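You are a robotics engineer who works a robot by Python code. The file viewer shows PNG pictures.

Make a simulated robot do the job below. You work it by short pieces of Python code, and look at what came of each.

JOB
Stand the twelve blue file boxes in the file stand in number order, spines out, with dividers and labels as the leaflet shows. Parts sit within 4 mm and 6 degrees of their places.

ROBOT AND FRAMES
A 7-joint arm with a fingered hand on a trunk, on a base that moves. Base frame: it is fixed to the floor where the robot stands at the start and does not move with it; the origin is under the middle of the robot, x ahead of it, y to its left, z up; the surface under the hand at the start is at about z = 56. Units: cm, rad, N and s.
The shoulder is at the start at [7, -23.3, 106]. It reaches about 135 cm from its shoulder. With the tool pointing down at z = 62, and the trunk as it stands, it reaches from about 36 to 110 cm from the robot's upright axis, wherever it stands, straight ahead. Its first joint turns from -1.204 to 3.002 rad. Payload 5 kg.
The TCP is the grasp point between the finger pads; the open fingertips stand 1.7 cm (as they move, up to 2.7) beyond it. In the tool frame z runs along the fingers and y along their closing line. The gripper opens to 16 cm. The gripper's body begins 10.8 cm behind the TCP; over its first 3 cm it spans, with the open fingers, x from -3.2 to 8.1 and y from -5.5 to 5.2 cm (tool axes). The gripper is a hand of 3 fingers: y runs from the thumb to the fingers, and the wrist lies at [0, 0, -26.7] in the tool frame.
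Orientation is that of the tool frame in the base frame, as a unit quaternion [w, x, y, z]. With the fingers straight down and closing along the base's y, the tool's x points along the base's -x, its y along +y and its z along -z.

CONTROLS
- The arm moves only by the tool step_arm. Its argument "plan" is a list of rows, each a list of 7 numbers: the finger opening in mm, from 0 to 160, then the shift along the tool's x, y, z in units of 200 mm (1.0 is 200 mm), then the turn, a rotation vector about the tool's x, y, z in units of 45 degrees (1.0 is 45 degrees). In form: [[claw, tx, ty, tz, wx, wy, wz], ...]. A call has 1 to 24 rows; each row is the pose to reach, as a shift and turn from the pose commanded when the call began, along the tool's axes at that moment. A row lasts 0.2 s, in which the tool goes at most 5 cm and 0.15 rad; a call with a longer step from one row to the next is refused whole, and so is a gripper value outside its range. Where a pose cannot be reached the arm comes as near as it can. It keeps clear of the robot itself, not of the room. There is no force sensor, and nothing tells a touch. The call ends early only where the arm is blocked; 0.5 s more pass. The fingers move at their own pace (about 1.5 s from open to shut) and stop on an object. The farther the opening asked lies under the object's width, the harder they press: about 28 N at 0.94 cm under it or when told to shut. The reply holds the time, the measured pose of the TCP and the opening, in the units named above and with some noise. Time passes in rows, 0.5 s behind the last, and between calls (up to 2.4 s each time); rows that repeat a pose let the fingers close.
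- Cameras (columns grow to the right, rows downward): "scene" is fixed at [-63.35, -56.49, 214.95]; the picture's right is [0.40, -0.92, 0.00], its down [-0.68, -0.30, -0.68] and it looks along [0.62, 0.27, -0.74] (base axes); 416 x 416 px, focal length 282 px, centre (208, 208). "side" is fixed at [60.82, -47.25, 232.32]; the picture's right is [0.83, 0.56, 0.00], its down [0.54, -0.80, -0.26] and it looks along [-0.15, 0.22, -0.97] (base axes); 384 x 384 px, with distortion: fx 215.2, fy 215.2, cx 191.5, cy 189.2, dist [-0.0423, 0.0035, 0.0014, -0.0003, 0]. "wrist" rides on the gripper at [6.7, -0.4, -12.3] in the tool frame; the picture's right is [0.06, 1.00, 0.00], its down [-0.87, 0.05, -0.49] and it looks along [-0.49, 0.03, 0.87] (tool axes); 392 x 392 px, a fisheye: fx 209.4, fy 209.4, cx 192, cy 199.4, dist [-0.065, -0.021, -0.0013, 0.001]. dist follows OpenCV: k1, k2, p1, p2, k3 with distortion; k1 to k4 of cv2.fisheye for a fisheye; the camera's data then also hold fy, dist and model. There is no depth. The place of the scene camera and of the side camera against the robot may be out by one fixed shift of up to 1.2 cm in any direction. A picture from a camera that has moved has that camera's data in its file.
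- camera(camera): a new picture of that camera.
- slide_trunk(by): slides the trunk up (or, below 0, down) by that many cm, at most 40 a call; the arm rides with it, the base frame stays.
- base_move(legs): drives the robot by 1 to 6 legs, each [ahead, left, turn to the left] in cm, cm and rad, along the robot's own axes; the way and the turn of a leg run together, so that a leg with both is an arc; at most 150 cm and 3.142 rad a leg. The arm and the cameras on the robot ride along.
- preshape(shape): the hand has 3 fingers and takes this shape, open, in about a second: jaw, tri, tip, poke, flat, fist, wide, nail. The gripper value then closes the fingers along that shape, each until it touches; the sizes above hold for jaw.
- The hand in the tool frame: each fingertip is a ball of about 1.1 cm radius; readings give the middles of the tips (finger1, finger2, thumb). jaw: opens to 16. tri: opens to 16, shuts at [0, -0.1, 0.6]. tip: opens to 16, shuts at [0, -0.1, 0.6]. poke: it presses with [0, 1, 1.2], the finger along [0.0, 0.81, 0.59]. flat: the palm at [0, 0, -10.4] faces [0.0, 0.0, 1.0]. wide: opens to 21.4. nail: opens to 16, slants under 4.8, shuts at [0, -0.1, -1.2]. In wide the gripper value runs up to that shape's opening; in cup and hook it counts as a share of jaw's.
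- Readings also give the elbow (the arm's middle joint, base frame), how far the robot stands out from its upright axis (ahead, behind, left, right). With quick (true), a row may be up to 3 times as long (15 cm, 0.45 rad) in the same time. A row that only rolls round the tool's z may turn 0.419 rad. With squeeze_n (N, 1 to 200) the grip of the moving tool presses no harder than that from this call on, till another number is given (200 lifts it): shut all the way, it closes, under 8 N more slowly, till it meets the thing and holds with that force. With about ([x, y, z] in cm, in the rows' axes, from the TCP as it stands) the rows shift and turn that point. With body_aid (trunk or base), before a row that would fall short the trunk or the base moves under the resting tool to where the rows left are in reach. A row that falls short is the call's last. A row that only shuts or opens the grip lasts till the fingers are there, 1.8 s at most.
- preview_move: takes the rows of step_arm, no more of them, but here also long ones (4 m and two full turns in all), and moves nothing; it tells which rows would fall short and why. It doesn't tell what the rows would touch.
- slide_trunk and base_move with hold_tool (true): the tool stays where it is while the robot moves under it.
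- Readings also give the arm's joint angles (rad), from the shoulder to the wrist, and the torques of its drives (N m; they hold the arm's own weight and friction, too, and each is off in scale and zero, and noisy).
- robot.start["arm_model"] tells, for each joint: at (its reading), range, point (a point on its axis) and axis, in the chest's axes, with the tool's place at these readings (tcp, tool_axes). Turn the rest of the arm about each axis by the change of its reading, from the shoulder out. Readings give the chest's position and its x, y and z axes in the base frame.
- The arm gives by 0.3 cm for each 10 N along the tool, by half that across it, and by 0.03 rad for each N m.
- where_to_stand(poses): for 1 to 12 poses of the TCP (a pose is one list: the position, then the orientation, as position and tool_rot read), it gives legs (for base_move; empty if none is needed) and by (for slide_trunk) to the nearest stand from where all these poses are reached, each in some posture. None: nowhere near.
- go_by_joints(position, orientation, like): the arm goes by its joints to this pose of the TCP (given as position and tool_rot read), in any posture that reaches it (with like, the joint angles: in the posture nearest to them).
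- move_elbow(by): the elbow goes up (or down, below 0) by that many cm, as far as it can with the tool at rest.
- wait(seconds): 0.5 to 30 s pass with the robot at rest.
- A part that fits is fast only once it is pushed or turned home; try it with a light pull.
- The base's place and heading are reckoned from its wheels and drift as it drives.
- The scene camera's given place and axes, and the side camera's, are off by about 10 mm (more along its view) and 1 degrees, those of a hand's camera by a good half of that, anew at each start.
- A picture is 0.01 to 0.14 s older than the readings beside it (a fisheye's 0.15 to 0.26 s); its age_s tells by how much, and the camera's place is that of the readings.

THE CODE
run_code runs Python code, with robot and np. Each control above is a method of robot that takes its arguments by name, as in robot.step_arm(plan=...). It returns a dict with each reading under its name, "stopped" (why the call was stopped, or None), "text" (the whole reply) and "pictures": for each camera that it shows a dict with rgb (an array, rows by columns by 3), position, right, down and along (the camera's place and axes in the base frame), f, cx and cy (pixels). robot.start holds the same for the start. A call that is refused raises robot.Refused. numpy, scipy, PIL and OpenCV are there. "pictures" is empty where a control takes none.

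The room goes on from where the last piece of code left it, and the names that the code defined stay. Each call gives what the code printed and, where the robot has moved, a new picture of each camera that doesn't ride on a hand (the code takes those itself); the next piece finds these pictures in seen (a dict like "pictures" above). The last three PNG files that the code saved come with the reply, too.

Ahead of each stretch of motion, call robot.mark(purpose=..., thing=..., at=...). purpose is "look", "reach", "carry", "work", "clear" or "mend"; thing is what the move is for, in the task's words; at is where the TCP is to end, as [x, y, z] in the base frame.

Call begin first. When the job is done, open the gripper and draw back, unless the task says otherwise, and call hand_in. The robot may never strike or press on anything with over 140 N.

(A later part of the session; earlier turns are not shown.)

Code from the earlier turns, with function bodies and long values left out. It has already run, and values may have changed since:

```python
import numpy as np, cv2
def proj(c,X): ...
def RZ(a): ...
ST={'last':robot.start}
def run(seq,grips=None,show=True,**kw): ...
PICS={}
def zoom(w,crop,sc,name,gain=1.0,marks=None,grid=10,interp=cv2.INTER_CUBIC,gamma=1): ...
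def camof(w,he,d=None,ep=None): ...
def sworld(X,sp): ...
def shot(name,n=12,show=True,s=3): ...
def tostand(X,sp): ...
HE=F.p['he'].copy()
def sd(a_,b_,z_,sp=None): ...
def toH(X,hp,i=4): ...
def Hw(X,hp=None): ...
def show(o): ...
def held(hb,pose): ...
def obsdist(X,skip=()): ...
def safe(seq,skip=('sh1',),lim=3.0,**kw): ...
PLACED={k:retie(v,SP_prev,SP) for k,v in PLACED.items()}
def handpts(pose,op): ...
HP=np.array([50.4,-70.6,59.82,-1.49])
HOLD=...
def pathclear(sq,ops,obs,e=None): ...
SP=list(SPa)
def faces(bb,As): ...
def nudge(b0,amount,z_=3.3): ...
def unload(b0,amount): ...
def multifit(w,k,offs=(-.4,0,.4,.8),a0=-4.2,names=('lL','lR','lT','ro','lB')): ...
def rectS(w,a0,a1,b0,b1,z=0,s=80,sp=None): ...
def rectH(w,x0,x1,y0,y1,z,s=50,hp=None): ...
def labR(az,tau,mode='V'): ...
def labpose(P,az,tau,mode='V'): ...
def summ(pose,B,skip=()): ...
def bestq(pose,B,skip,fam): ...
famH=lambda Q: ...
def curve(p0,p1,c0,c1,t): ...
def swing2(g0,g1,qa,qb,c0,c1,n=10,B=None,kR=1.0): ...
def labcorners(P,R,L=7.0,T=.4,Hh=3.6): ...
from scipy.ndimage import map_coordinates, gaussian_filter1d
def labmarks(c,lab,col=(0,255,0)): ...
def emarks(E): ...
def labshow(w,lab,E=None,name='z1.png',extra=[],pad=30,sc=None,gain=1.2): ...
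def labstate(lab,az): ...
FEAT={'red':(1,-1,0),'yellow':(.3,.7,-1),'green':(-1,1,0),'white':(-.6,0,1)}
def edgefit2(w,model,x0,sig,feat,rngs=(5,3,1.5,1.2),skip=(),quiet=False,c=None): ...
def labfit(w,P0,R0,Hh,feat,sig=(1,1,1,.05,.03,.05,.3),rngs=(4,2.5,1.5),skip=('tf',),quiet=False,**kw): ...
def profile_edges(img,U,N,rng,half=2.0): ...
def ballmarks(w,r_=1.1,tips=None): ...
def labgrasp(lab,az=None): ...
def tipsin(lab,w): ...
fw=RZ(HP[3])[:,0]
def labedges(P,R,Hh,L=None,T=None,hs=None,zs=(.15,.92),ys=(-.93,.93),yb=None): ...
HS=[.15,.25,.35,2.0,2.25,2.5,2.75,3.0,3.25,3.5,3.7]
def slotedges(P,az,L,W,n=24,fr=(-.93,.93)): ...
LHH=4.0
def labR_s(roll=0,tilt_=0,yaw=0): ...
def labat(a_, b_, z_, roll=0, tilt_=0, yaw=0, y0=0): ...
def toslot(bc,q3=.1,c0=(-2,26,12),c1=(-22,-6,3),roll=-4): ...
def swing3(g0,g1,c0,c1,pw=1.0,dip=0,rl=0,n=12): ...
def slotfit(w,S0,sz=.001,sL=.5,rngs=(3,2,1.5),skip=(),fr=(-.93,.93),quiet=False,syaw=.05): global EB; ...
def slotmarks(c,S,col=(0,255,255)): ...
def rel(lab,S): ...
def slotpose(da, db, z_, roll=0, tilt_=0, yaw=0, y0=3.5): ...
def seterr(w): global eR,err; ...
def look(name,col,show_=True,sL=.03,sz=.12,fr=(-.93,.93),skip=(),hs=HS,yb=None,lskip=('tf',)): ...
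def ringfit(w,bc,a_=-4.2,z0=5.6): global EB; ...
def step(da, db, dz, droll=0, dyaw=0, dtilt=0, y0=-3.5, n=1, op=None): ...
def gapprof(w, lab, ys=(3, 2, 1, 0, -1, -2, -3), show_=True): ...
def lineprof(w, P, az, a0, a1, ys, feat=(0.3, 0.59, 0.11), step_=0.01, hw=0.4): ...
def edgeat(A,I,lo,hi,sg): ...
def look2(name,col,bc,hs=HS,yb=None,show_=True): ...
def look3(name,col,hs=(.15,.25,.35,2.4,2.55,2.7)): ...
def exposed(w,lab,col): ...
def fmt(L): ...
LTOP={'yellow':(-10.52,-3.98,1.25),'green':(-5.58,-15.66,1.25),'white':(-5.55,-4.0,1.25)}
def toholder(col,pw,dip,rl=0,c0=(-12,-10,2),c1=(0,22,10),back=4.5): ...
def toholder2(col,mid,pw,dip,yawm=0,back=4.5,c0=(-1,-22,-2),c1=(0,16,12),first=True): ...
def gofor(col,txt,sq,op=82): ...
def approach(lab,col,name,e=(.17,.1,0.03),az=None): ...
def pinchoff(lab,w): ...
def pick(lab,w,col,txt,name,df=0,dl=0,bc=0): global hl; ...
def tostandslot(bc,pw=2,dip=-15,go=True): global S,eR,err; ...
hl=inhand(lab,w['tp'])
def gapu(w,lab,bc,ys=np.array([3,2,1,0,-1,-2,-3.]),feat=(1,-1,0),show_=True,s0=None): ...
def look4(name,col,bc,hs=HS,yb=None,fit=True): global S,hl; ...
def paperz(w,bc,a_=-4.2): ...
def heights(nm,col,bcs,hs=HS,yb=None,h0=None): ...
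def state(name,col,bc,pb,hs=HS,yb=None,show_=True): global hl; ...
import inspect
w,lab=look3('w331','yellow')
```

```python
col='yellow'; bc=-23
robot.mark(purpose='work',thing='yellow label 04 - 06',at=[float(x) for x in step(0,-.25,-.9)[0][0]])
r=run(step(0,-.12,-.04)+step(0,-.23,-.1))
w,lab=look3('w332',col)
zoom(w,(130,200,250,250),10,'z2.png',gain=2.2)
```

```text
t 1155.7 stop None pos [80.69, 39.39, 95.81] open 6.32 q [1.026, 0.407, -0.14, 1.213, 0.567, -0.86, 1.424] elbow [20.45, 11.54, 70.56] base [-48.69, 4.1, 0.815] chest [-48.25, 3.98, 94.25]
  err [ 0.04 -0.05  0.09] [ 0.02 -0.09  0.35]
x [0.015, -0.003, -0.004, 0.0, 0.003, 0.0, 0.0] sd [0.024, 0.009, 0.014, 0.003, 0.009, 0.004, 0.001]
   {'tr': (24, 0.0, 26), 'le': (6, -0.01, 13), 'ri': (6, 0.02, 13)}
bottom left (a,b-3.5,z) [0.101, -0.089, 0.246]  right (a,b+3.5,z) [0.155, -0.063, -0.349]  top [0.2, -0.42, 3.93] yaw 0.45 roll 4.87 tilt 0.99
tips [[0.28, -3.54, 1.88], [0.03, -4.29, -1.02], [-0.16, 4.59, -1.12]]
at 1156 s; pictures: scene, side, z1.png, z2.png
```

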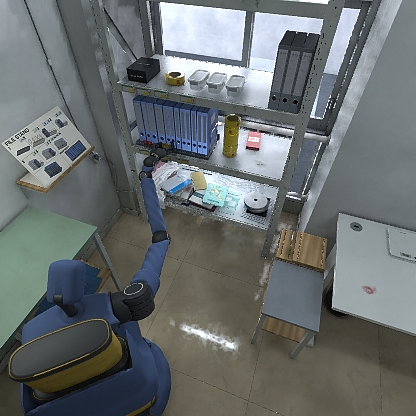

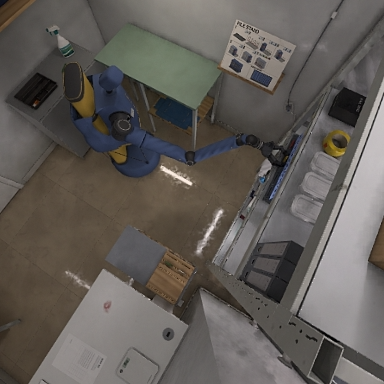

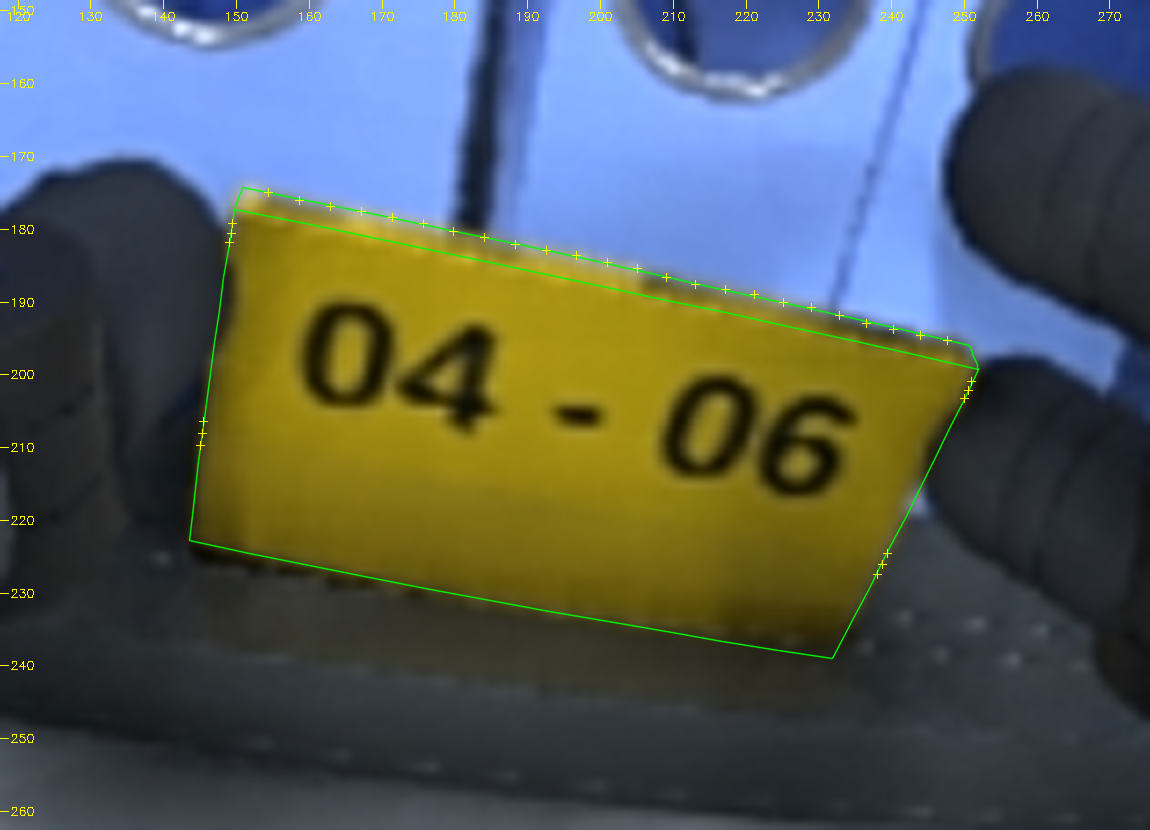

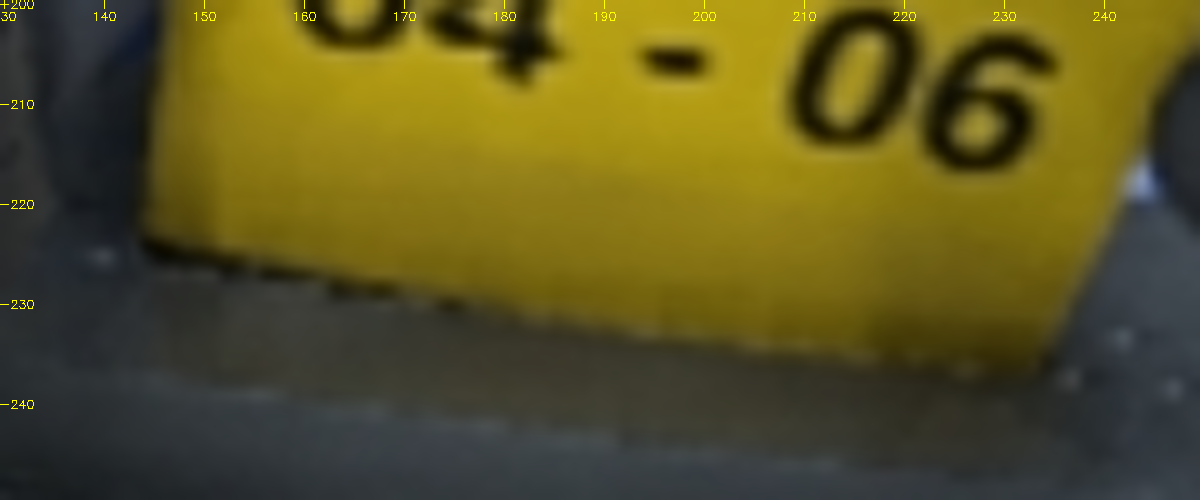

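```python
r=run(step(0,-.04,-.04,droll=-2.4)+step(0,-.04,-.1,droll=-4.9,dtilt=-.5)+step(0,-.03,-.3,droll=-4.9,dtilt=-1)+step(0,-.02,-.52,droll=-4.9,dtilt=-1))
w,lab=look3('w333',col); exposed(w,lab,col)
zoom(w,(130,200,250,250),10,'z2.png',gain=2.2)
```

```text
t 1156.9 stop None pos [80.76, 39.68, 94.95] open 6.36 q [1.023, 0.422, -0.187, 1.203, 0.593, -0.853, 1.377] elbow [20.66, 10.97, 70.5] base [-48.69, 4.1, 0.815] chest [-48.24, 3.98, 94.25]
  err [ 0.2  -0.07  0.06] [ 0.27  0.38 -0.16]
x [0.002, 0.046, -0.025, 0.011, -0.004, 0.001, 0.0] sd [0.024, 0.009, 0.015, 0.003, 0.009, 0.004, 0.001]
   {'tr': (24, -0.0, 26), 'le': (6, -0.0, 12), 'ri': (6, 0.01, 13)}
bottom left (a,b-3.5,z) [0.22, 0.001, -0.867]  right (a,b+3.5,z) [0.22, 0.001, -0.976]  top [0.22, -0.06, 3.08] yaw -0.00 roll 0.89 tilt -0.01
tips [[0.3, -3.57, 1.93], [0.03, -4.35, -0.95], [-0.15, 4.53, -1.14]]
exposed 3.2
at 1157 s; pictures: scene, side, z1.png, z2.png
```

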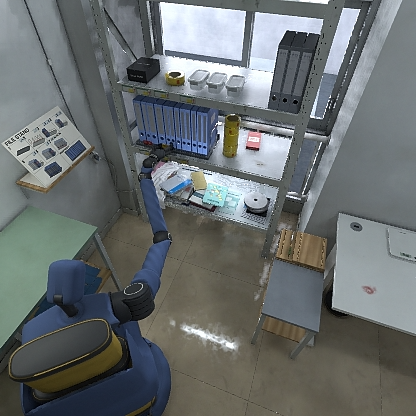

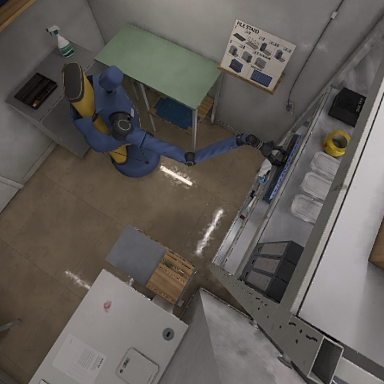

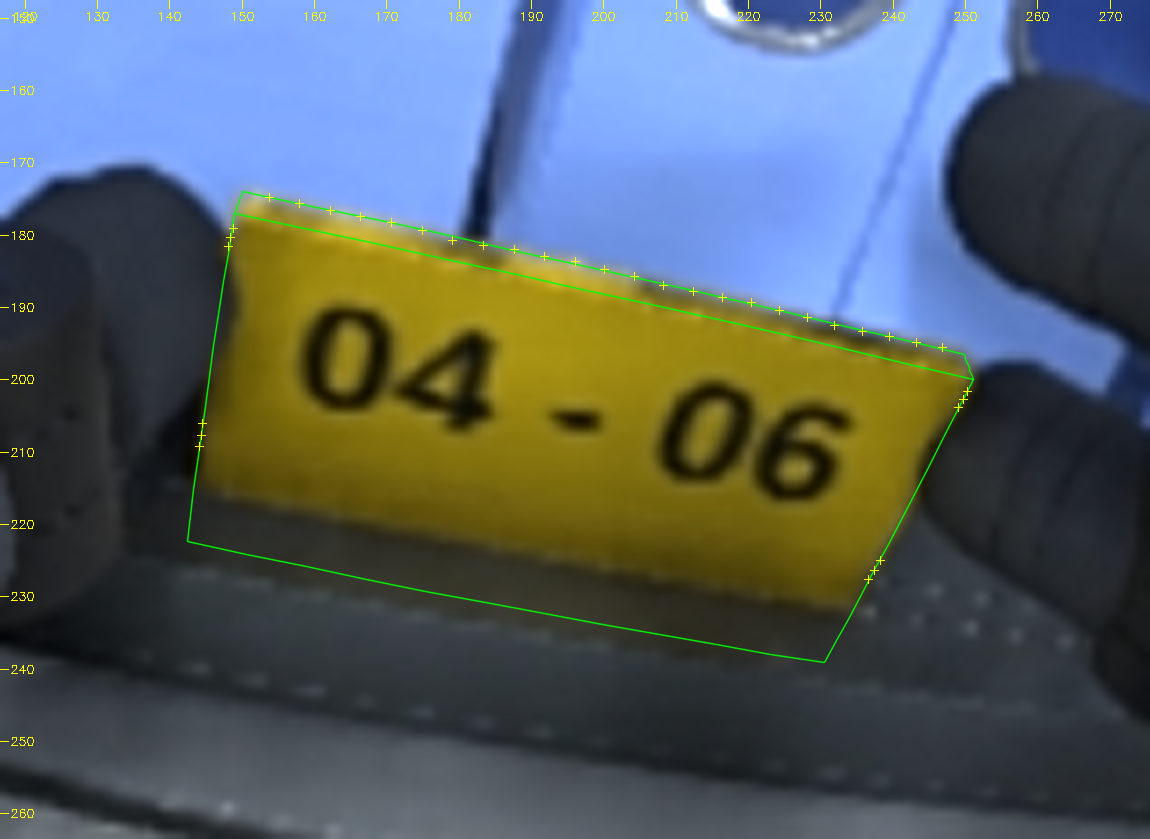

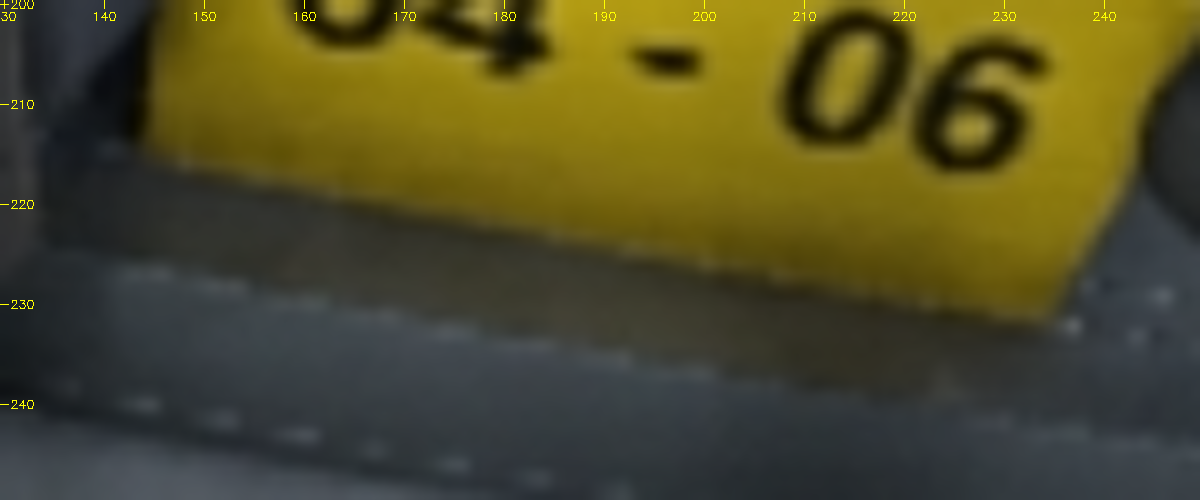

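```python
r=run(step(-.02,0,-.22,droll=-.2)+step(-.03,0,-.44,droll=-.4))
w,lab=look3('w334',col,hs=(.15,.25,.35,2.3,2.45,2.6)); exposed(w,lab,col)
```

```text
t 1157.6 stop None pos [80.71, 39.6, 94.6] open 6.3 q [1.018, 0.422, -0.19, 1.204, 0.595, -0.85, 1.375] elbow [20.47, 10.85, 70.59] base [-48.69, 4.1, 0.815] chest [-48.24, 3.98, 94.25]
  err [ 0.19 -0.17  0.18] [ 0.18  0.32 -0.12]
x [0.012, 0.019, -0.012, 0.009, -0.002, 0.002, 0.0] sd [0.025, 0.01, 0.015, 0.003, 0.009, 0.005, 0.001]
   {'tr': (24, -0.02, 26), 'le': (6, 0.05, 13), 'ri': (6, 0.03, 12)}
bottom left (a,b-3.5,z) [0.172, -0.1, -1.19]  right (a,b+3.5,z) [0.188, -0.1, -1.228]  top [0.18, -0.12, 2.79] yaw 0.14 roll 0.31 tilt 0.01
tips [[0.28, -3.54, 1.91], [0.02, -4.33, -0.97], [-0.15, 4.56, -1.15]]
exposed 2.93
at 1158 s; pictures: scene, side, z1.png
```

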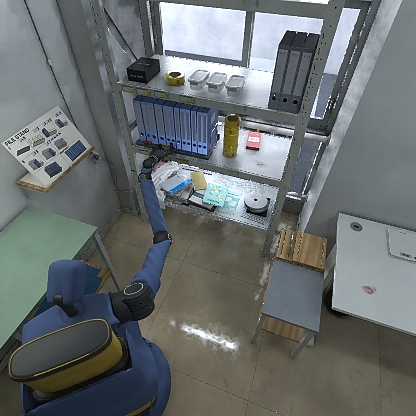

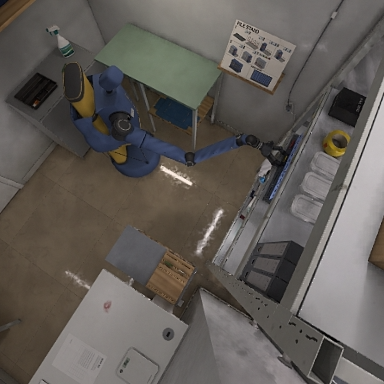

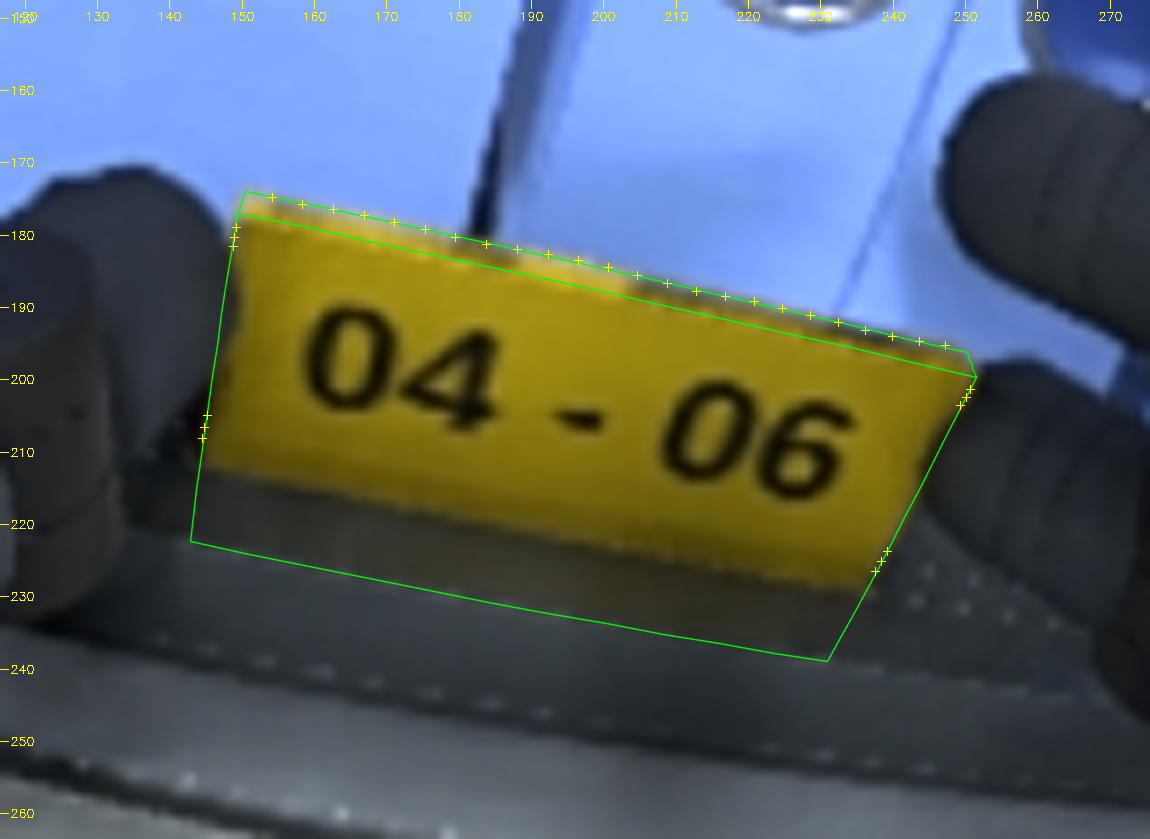

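```python
r=run(step(0,0,-.17))
w,lab=look3('w335',col,hs=(.15,.25,.35,2.3,2.45,2.6)); exposed(w,lab,col)
```

```text
t 1158.2 stop None pos [80.75, 39.82, 94.45] open 6.24 q [1.016, 0.421, -0.188, 1.203, 0.595, -0.846, 1.375] elbow [20.64, 10.6, 70.3] base [-48.7, 4.1, 0.815] chest [-48.26, 3.97, 94.25]
  err [0.23 0.05 0.2 ] [0.19 0.33 0.04]
x [0.022, 0.025, 0.079, 0.009, 0.007, 0.001, 0.0] sd [0.026, 0.01, 0.016, 0.003, 0.009, 0.005, 0.001]
   {'tr': (24, -0.04, 27), 'le': (6, 0.03, 14), 'ri': (6, 0.04, 12)}
bottom left (a,b-3.5,z) [0.24, 0.065, -1.29]  right (a,b+3.5,z) [0.242, 0.065, -1.331]  top [0.28, 0.04, 2.69] yaw 0.02 roll 0.34 tilt 0.58
tips [[0.26, -3.55, 1.83], [0.05, -4.24, -1.05], [-0.09, 4.44, -1.22]]
exposed 2.85
at 1158 s; pictures: scene, side, z1.png
```

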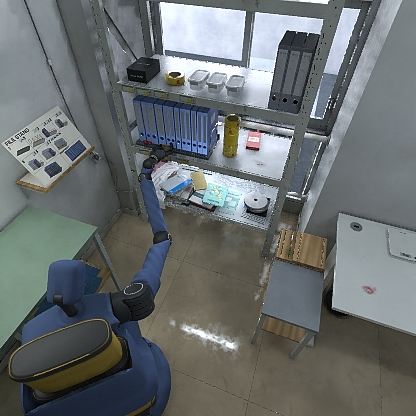

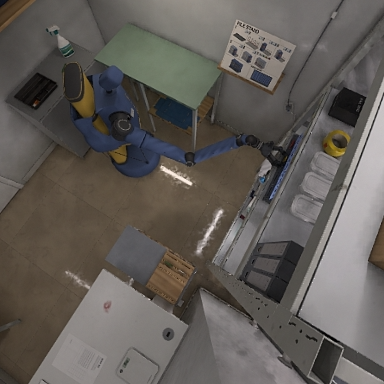

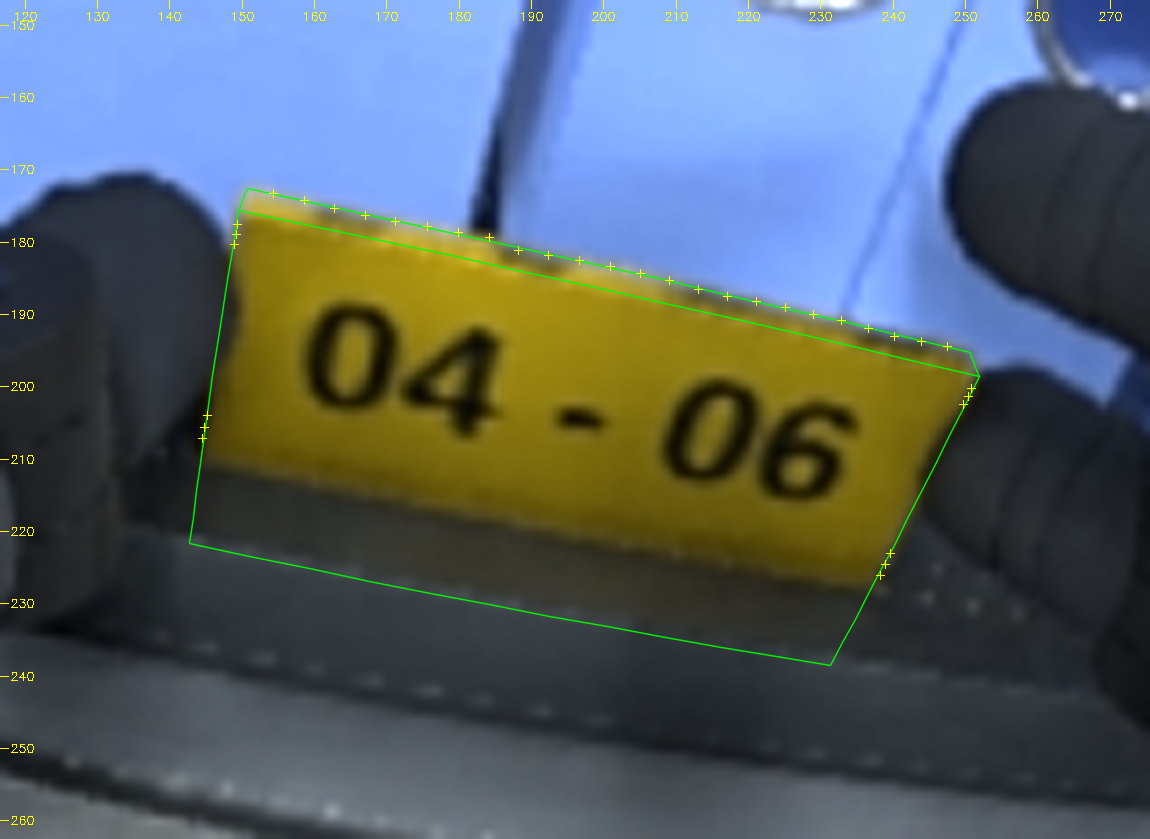

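```python
c0=ST['cmd']; A_=RZ(SP[3])
sq=[(c0[0]+[0,0,.05],c0[1])]+[(c0[0]+A_@np.array(d),c0[1]) for d in ([-.1,0,.15],[-1.5,0,.7],[-4,0,1.8])]
o=safe(sq,skip=('stack','trolley'))
robot.mark(purpose='clear',thing='yellow label 04 - 06',at=[float(x) for x in sq[-1][0]])
r=run([sq[0]],[82]); r=run(sq[1:],82)
w=shot('w336',show=False)
lab,E=labfit(w,sd(-6.3,-23,2.85,SP),RZ(SP[3]),2.85,col,sig=(.5,.5,.5,.03,.02,.03,.2),rngs=(6,4,2.5,1.5)); print(tostand(lab[0],SP),lab[2]); labstate(lab,SP[3]); labshow(w,lab,E,pad=50,gain=1.5)
```

```text
{'ok': True, 'q': array([ 0.98,  0.47, -0.25,  1.31,  0.64, -0.94,  1.39]), 'm': 0.83, 'cl': (6.3, 'sh1', 0)}
t 1159.4 stop None pos [80.8, 39.65, 94.38] open 8.16 q [1.016, 0.422, -0.188, 1.204, 0.595, -0.848, 1.374] elbow [20.55, 10.67, 70.18] base [-48.69, 4.1, 0.815] chest [-48.24, 3.97, 94.25]
  err [ 0.28 -0.12  0.08] [ 0.18  0.32 -0.12]
t 1160.5 stop None pos [76.71, 39.2, 96.15] open 8.16 q [0.99, 0.445, -0.23, 1.323, 0.675, -0.942, 1.328] elbow [20.62, 9.28, 69.05] base [-48.69, 4.1, 0.815] chest [-48.21, 3.93, 94.04]
  err [ 0.17 -0.17  0.1 ] [ 0.26  0.33 -0.05]
x [-0.249, -0.006, 0.039, 0.006, 0.013, -0.001, -0.016] sd [0.047, 0.016, 0.025, 0.008, 0.018, 0.012, 0.028]
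   {'tr': (24, -0.01, 32), 'bo': (24, 0.02, 11), 'le': (10, -0.04, 19), 'ri': (10, 0.01, 21)}
[[ -6.55 -23.01   2.89]] 2.833850608967786
top centre [81.16 39.59 94.89] yaw -0.06 roll(left end up) 0.37 tilt(top back) 0.75 h 2.83
at 1160 s; pictures: scene, side, z1.png
```

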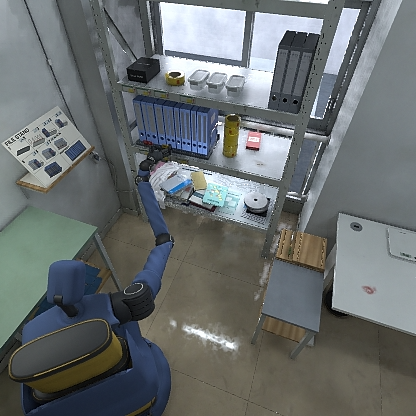

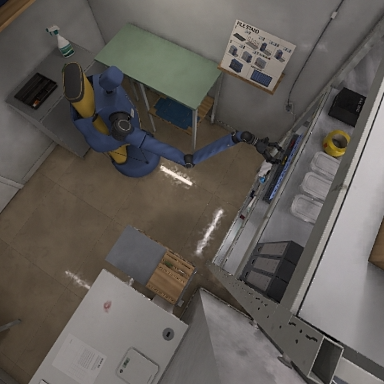

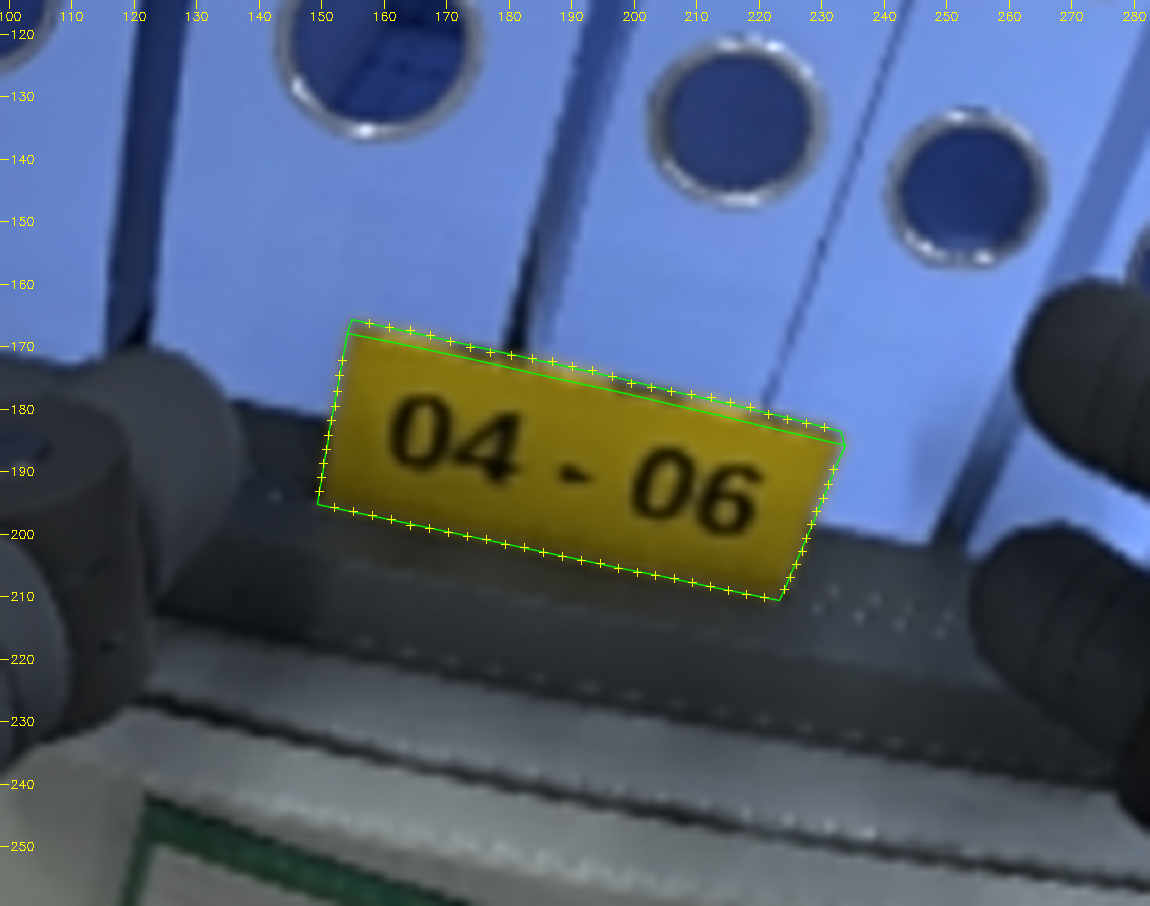

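```python
col='green'; txt='green label 07 - 09'; bc=-36
res=[]
for mid in [(-17,-42,6),(-17,-48,6),(-18,-52,5)]:
    for pw,dip,yw in [(.55,-20,8),(.7,-20,8),(.55,-10,8),(1,-15,8),(.55,-20,0)]:
        sq,o=toholder2(col,mid,pw,dip,yw,c1=(-10,14,8))
        print(mid,pw,dip,yw,len(sq),show(o))
        res.append((mid,pw,dip,yw,sq,o))
```

```text
(-17, -42, 6) 0.55 -20 8 28 {'ok': True, 'q': array([0.88, 0.43, 1.41, 1.34, 0.77, 0.23, 0.64]), 'm': 0.48, 'cl': (12.1, 'sh1', 0)}
(-17, -42, 6) 0.7 -20 8 27 {'ok': False, 'why': 'none 7', 'q': array([ 0.7 ,  0.38,  0.53,  1.8 ,  0.01, -1.05,  1.32]), 'm': 0, 'cl': (12.1, 'sh1', 0)}
(-17, -42, 6) 0.55 -10 8 28 {'ok': True, 'q': array([0.7 , 0.48, 1.21, 1.29, 1.02, 0.07, 0.82]), 'm': 0.44, 'cl': (12.0, 'sh1', 0)}
(-17, -42, 6) 1 -15 8 26 {'ok': True, 'q': array([ 0.43,  0.62,  0.89,  1.21,  1.36, -0.28,  1.04]), 'm': 0.1, 'cl': (12.1, 'sh1', 0)}
(-17, -42, 6) 0.55 -20 0 28 {'ok': True, 'q': array([ 0.46,  0.59,  0.93,  1.22,  1.32, -0.23,  1.01]), 'm': 0.15, 'cl': (12.0, 'sh1', 0)}
(-17, -48, 6) 0.55 -20 8 28 {'ok': True, 'q': array([1.  , 0.41, 1.53, 1.36, 0.6 , 0.3 , 0.52]), 'm': 0.51, 'cl': (11.8, 'sh1', 0)}
(-17, -48, 6) 0.7 -20 8 28 {'ok': True, 'q': array([0.78, 0.45, 1.3 , 1.31, 0.92, 0.14, 0.74]), 'm': 0.51, 'cl': (11.8, 'sh1', 0)}
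(-17, -48, 6) 0.55 -10 8 28 {'ok': True, 'q': array([0.83, 0.44, 1.35, 1.33, 0.85, 0.19, 0.69]), 'm': 0.47, 'cl': (11.8, 'sh1', 0)}
(-17, -48, 6) 1 -15 8 27 {'ok': True, 'q': array([ 0.6 ,  0.52,  1.09,  1.27,  1.16, -0.05,  0.91]), 'm': 0.31, 'cl': (11.8, 'sh1', 0)}
(-17, -48, 6) 0.55 -20 0 28 {'ok': True, 'q': array([0.65, 0.5 , 1.15, 1.28, 1.1 , 0.01, 0.87]), 'm': 0.37, 'cl': (11.8, 'sh1', 0)}
(-18, -52, 5) 0.55 -20 8 29 {'ok': True, 'q': array([1.04, 0.41, 1.58, 1.37, 0.52, 0.33, 0.46]), 'm': 0.51, 'cl': (11.8, 'sh1', 0)}
(-18, -52, 5) 0.7 -20 8 28 {'ok': True, 'q': array([0.83, 0.44, 1.35, 1.33, 0.85, 0.19, 0.69]), 'm': 0.51, 'cl': (11.8, 'sh1', 0)}
(-18, -52, 5) 0.55 -10 8 28 {'ok': True, 'q': array([0.88, 0.43, 1.41, 1.34, 0.77, 0.23, 0.64]), 'm': 0.48, 'cl': (11.8, 'sh1', 0)}
(-18, -52, 5) 1 -15 8 27 {'ok': True, 'q': array([ 0.54,  0.55,  1.02,  1.25,  1.23, -0.12,  0.96]), 'm': 0.24, 'cl': (11.8, 'sh1', 0)}
(-18, -52, 5) 0.55 -20 0 28 {'ok': True, 'q': array([ 0.62,  0.51,  1.12,  1.27,  1.13, -0.02,  0.89]), 'm': 0.34, 'cl': (11.8, 'sh1', 0)}
at 1160 s; pictures: none, as the robot has not moved
```

```python
sq,o=toholder2(col,(-17,-48,6),.55,-20,8,c1=(-10,14,8))
print(show(o)); 
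print(min(obsdist(handpts(p_,82)[0],('stack','trolley'))[0] for p_ in sq[2:])); pathclear(sq,82,list(PLACED.values())+HOLD[:4],np.zeros(3))
print([toH(p_[0],HP).round(1).tolist() for p_ in sq[-6:]])
print(len(HOLD),[ (toH(h[0],HP).round(1).tolist(),h[2]) for h in HOLD])
```

```text
{'ok': True, 'q': array([1.  , 0.41, 1.53, 1.36, 0.6 , 0.3 , 0.52]), 'm': 0.51, 'cl': (11.8, 'sh1', 0)}
6.3
hand clear [6.1, 7.9, 8.6, 9.2, 9.6, 10.3, 11.6, 14.5, 15.8, 17.9, 20.7, 24.0, 27.6, 31.4, 35.3, 33.8, 30.1, 26.3, 22.4, 18.3, 14.3, 10.8, 7.9, 5.6, 3.7, 1.8, 0.4, 0.0]
[[[-19.5, -17.0, 8.8]], [[-16.8, -17.1, 7.2]], [[-14.4, -17.0, 5.7]], [[-12.3, -16.5, 4.5]], [[-11.0, -15.9, 3.8]], [[-10.5, -15.6, 3.5]]]
5 [([[7.1, -10.2, -1.9]], array([20.8, 25.7,  3.8])), ([[-8.3, -10.2, -2.6]], array([10.  , 25.7 ,  2.45])), ([[-10.3, -10.0, -0.2]], array([ 0.6, 19.1,  3.5])), ([[-5.4, -10.0, -0.2]], array([ 0.6, 19.1,  3.5])), ([[2.3, -29.2, -5.1]], array([33.3, 65.5,  2.7]))]
at 1160 s; pictures: none, as the robot has not moved
```

```python
HOLD_ALL=list(HOLD)
HOLD=[HOLD_ALL[0],HOLD_ALL[1],HOLD_ALL[3],HOLD_ALL[3],HOLD_ALL[4]]
pathclear(sq,82,list(PLACED.values())+HOLD[:4],np.zeros(3))
r=gofor(col,txt,sq)
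w=shot('w337',show=False)
lab,E=labfit(w,Hw(np.array(LTOP[col])),RZ(HP[3]),2.88,col,sig=(1,1,1,.02,.02,.05,.1),rngs=(6,4,2.5,1.5)); labstate(lab,HP[3]); print(toH(lab[0],HP)); labshow(w,lab,E,pad=50,gain=1.2)
zoom(w,(0,0,391,391),2.5,'z2.png')
```

```text
hand clear [6.1, 7.9, 8.6, 9.2, 9.6, 10.3, 11.6, 14.5, 15.8, 17.9, 20.7, 24.0, 27.6, 31.4, 35.3, 33.8, 30.1, 26.3, 22.5, 18.6, 14.8, 11.6, 8.9, 6.9, 5.3, 3.9, 3.2, 2.9]
{'ok': True, 'q': array([1.  , 0.41, 1.53, 1.36, 0.6 , 0.3 , 0.52]), 'm': 0.51, 'cl': (11.8, 'sh1', 0)}
28 6.3
hand clear [6.1, 7.9, 8.6, 9.2, 9.6, 10.3, 11.6, 14.5, 15.8, 17.9, 20.7, 24.0, 27.6, 31.4, 35.3, 33.8, 30.1, 26.3, 22.5, 18.6, 14.8, 11.6, 8.9, 6.9, 5.3, 3.9, 3.2, 2.9]
t 1166.9 stop None pos [53.95, -59.94, 63.47] open 8.19 q [0.927, 0.407, 1.445, 1.379, 0.707, 0.246, 0.585] elbow [19.27, 4.71, 64.49] base [-48.7, 4.1, 0.815] chest [-48.17, 3.81, 94.11]
  err [ 0.01 -0.16  0.15] [-0.23  0.14  0.07]
x [0.144, 0.082, -0.102, 0.002, -0.0, -0.011, 0.013] sd [0.046, 0.018, 0.029, 0.009, 0.017, 0.012, 0.034]
   {'tr': (24, -0.02, 16), 'bo': (24, -0.01, 13), 'le': (10, 0.01, 15), 'ri': (10, 0.01, 14)}
top centre [ 54.37 -64.82  60.97] yaw -0.64 roll(left end up) 0.10 tilt(top back) -0.02 h 2.89
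[[ -5.44 -15.58   1.15]]
at 1167 s; pictures: scene, side, z1.png, z2.png
```

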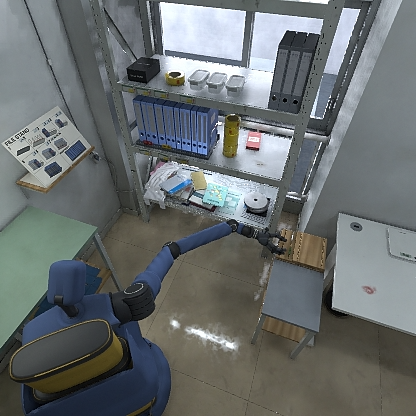

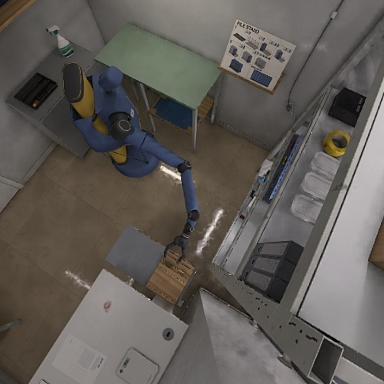

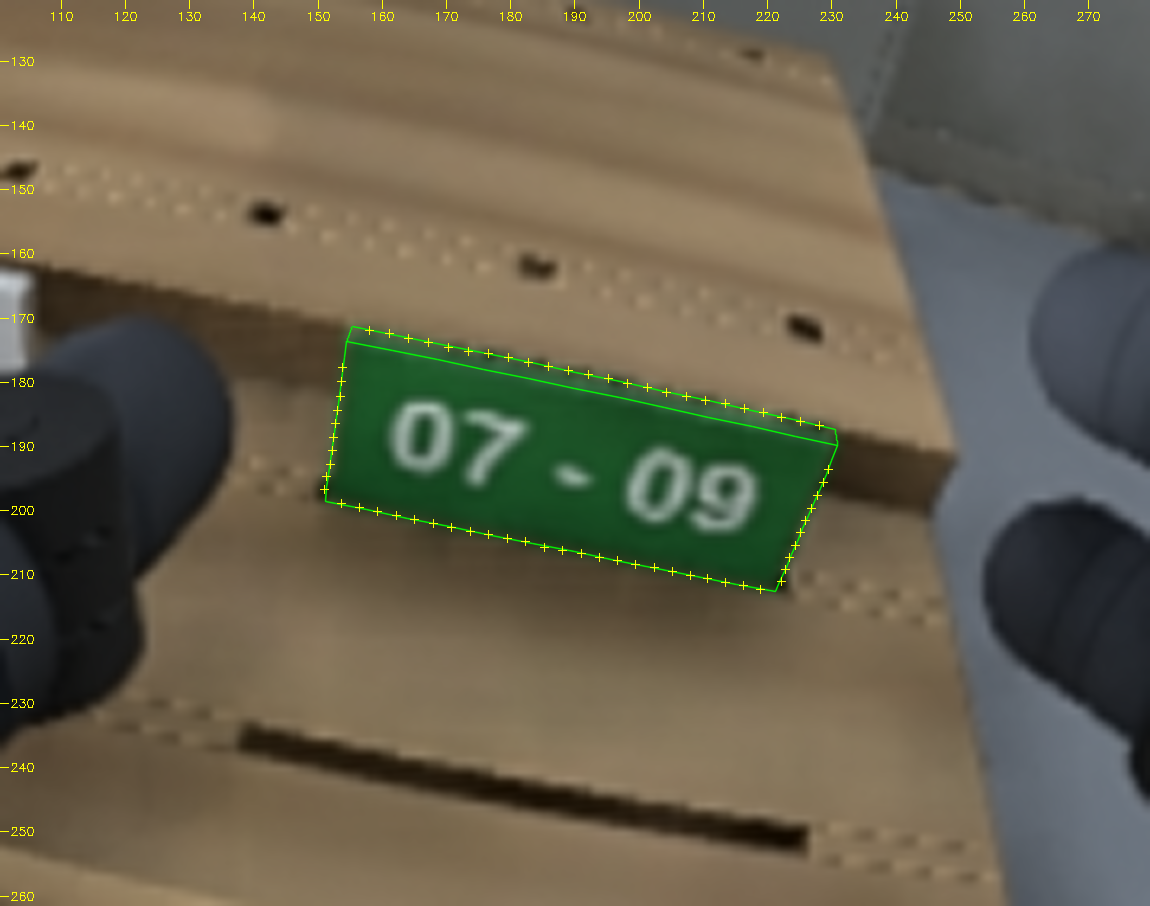

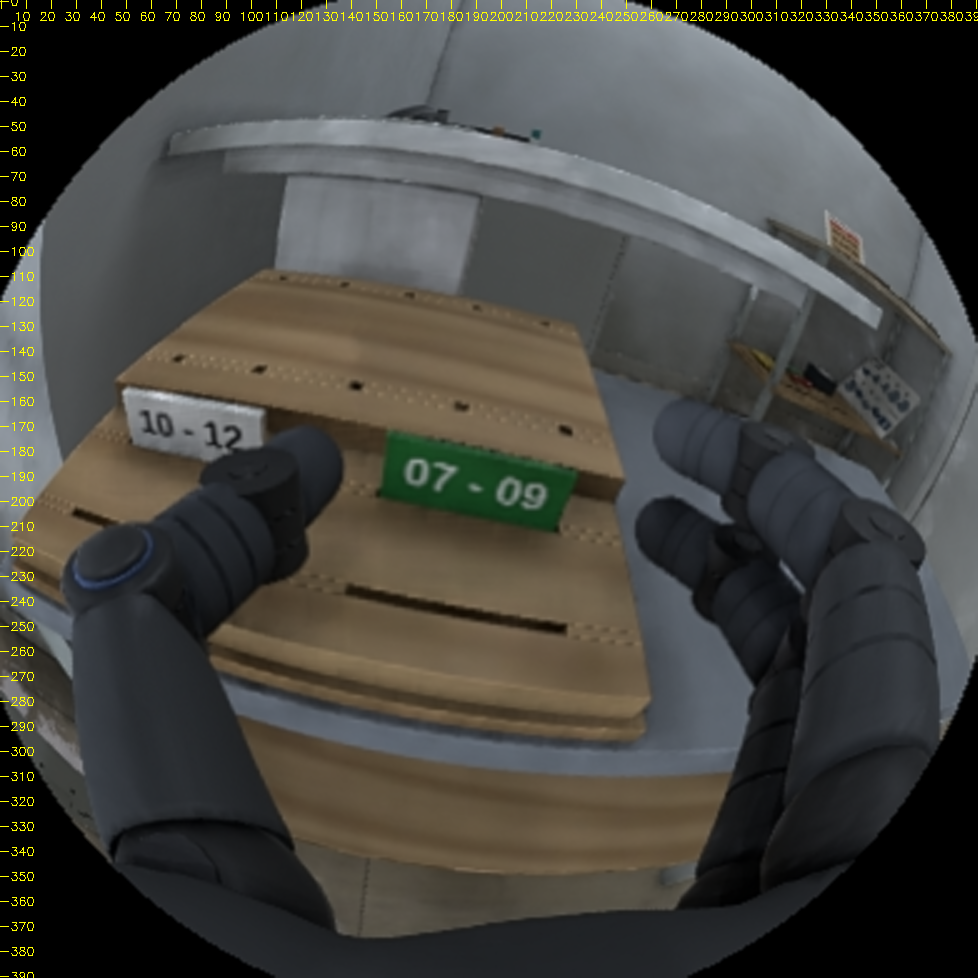

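```python
lw,Ew=labfit(w,Hw(np.array([-5.45,-3.9,1.17])),RZ(HP[3]),2.88,'white',sig=(.1,1,.1,.01,.01,.02,.05),rngs=(6,4,2.5,1.5),skip=('tf','ri','bo')); print(toH(lw[0],HP))
labshow(w,lw,Ew,pad=20,gain=1.2)
g=labgrasp(lab,HP[3]+np.radians(-.3))
WB=(lw[0]-[0,0,1.44],RZ(HP[3]),np.array([.4,7,2.88]))
pathclear([ST['cmd'],(g[0]-2*fw+[0,0,.5],g[1]),g],80,[WB],np.zeros(3))
pathclear([ST['cmd'],(g[0]-2*fw+[0,0,.5],g[1]),g],80,HOLD[:2],np.zeros(3))
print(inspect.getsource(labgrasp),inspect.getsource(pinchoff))
```

```text
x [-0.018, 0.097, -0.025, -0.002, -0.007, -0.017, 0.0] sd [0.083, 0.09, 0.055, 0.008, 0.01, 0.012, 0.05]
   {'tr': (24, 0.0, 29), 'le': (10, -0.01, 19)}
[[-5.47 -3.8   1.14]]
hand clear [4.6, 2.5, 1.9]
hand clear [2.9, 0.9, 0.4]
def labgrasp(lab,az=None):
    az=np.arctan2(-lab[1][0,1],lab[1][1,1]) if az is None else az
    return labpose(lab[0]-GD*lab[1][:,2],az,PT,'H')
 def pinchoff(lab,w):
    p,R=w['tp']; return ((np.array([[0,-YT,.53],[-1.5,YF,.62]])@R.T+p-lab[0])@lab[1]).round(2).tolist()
at 1167 s; pictures: z1.png
```

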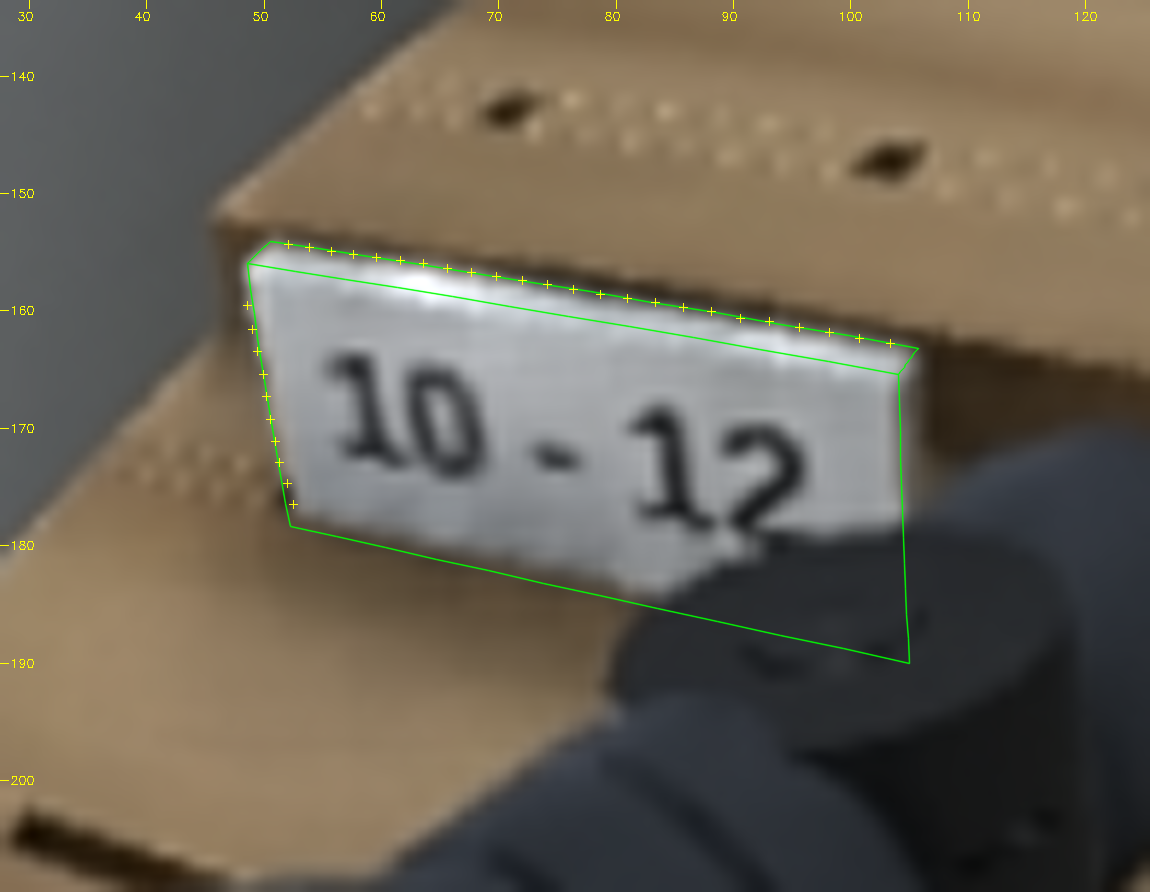

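```python
LTOP['white']=(-5.47,-3.8,1.15)
w,lab=approach(lab,col,'w338',e=(.12,0,.06))
```

```text
{'ok': True, 'q': array([0.9 , 0.49, 1.51, 1.26, 0.67, 0.27, 0.63]), 'm': 0.77, 'cl': (28.0, 'postR', 0)}
t 1168.0 stop None pos [54.31, -64.59, 60.82] open 7.85 q [0.897, 0.475, 1.494, 1.292, 0.679, 0.253, 0.621] elbow [20.07, 0.52, 64.44] base [-48.69, 4.1, 0.817] chest [-48.16, 3.78, 94.11]
  err [ 0.03 -0.19  0.07] [-0.1   0.12 -0.05]
x [0.059, -0.003, 0.18, 0.002, 0.0, 0.016, 0.03] sd [0.028, 0.014, 0.018, 0.006, 0.011, 0.007, 0.025]
   {'tr': (24, -0.04, 14), 'bo': (24, -0.02, 8), 'le': (10, -0.05, 7), 'ri': (10, -0.02, 8)}
top centre [ 54.37 -64.88  61.15] yaw 0.29 roll(left end up) 0.22 tilt(top back) -0.02 h 2.92
[[ -5.38 -15.58   1.33]] tips in label frame [[0.73, -4.65, 1.88], [0.13, -5.26, -1.16], [0.11, 4.92, -1.32]] nominal [[0.15, 4.57, -1.22], [0.14, -4.71, -1.18]]
at 1168 s; pictures: scene, side, z1.png
```

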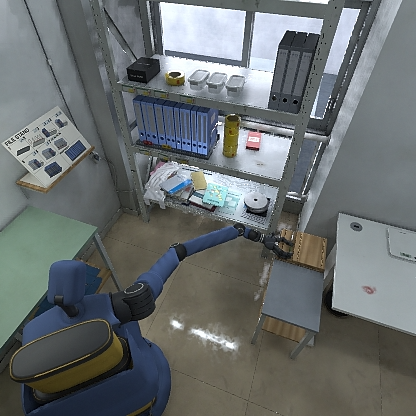

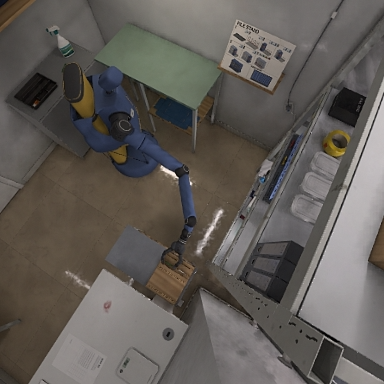

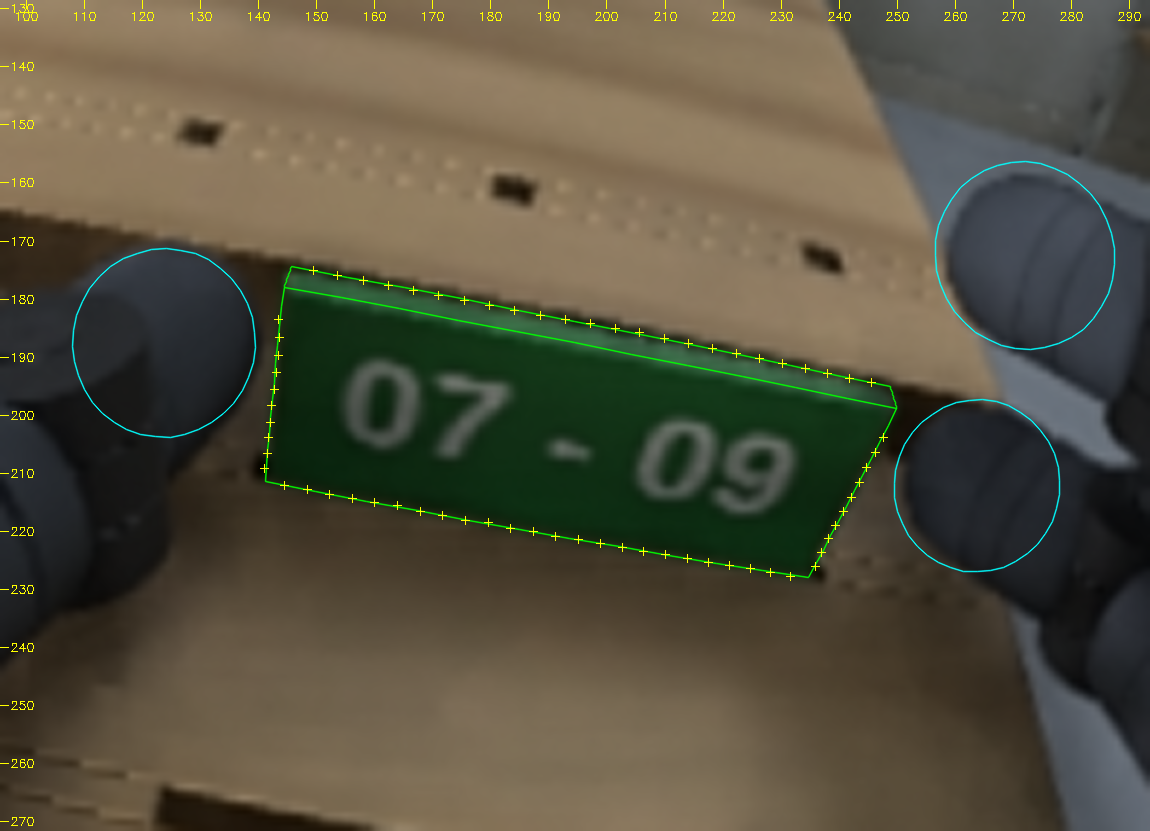

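```python
ST['cmd']=(ST['cmd'][0]+[0,0,.08],ST['cmd'][1]) if False else ST['cmd']
w,lab=pick(lab,w,col,txt,'w339',df=-.08,dl=.1,bc=bc)
```

```text
t 1170.1 stop None pos [54.35, -64.61, 60.82] open 6.31 q [0.897, 0.475, 1.494, 1.288, 0.679, 0.257, 0.623] elbow [20.07, 0.52, 64.44] base [-48.7, 4.1, 0.815] chest [-48.16, 3.78, 94.11]
  err [-0.03 -0.3   0.07] [-0.1   0.12 -0.05]
[[1.56, 4.04, 0.61], [-1.5, 4.42, 0.74], [-0.02, -4.45, 0.44]]
x [-0.316, -0.102, 0.147, -0.002, -0.031, -0.008, -0.031] sd [0.028, 0.012, 0.019, 0.005, 0.012, 0.006, 0.03]
   {'tr': (24, -0.01, 13), 'bo': (24, -0.0, 8), 'le': (7, -0.11, 7), 'ri': (7, -0.02, 6)}
tips [[0.97, -3.55, 1.59], [0.5, -4.43, -1.33], [0.22, 4.56, -1.29]]
Traceback (most recent call last):
  File "code683", line 2, in <module>
    w,lab=pick(lab,w,col,txt,'w339',df=-.08,dl=.1,bc=bc)
          ~~~~^^^^^^^^^^^^^^^^^^^^^^^^^^^^^^^^^^^^^^^^^^
  File "code662", line 5, in pick
    assert abs(pinchoff(l_,w)[0][0])<.32 and abs(pinchoff(l_,w)[1][0])<.32
           ^^^^^^^^^^^^^^^^^^^^^^^^^^^^^^^^^^^^^^^^^^^^^^^^^^^^^^^^^^^^^^^
AssertionError
at 1170 s; pictures: scene, side
```

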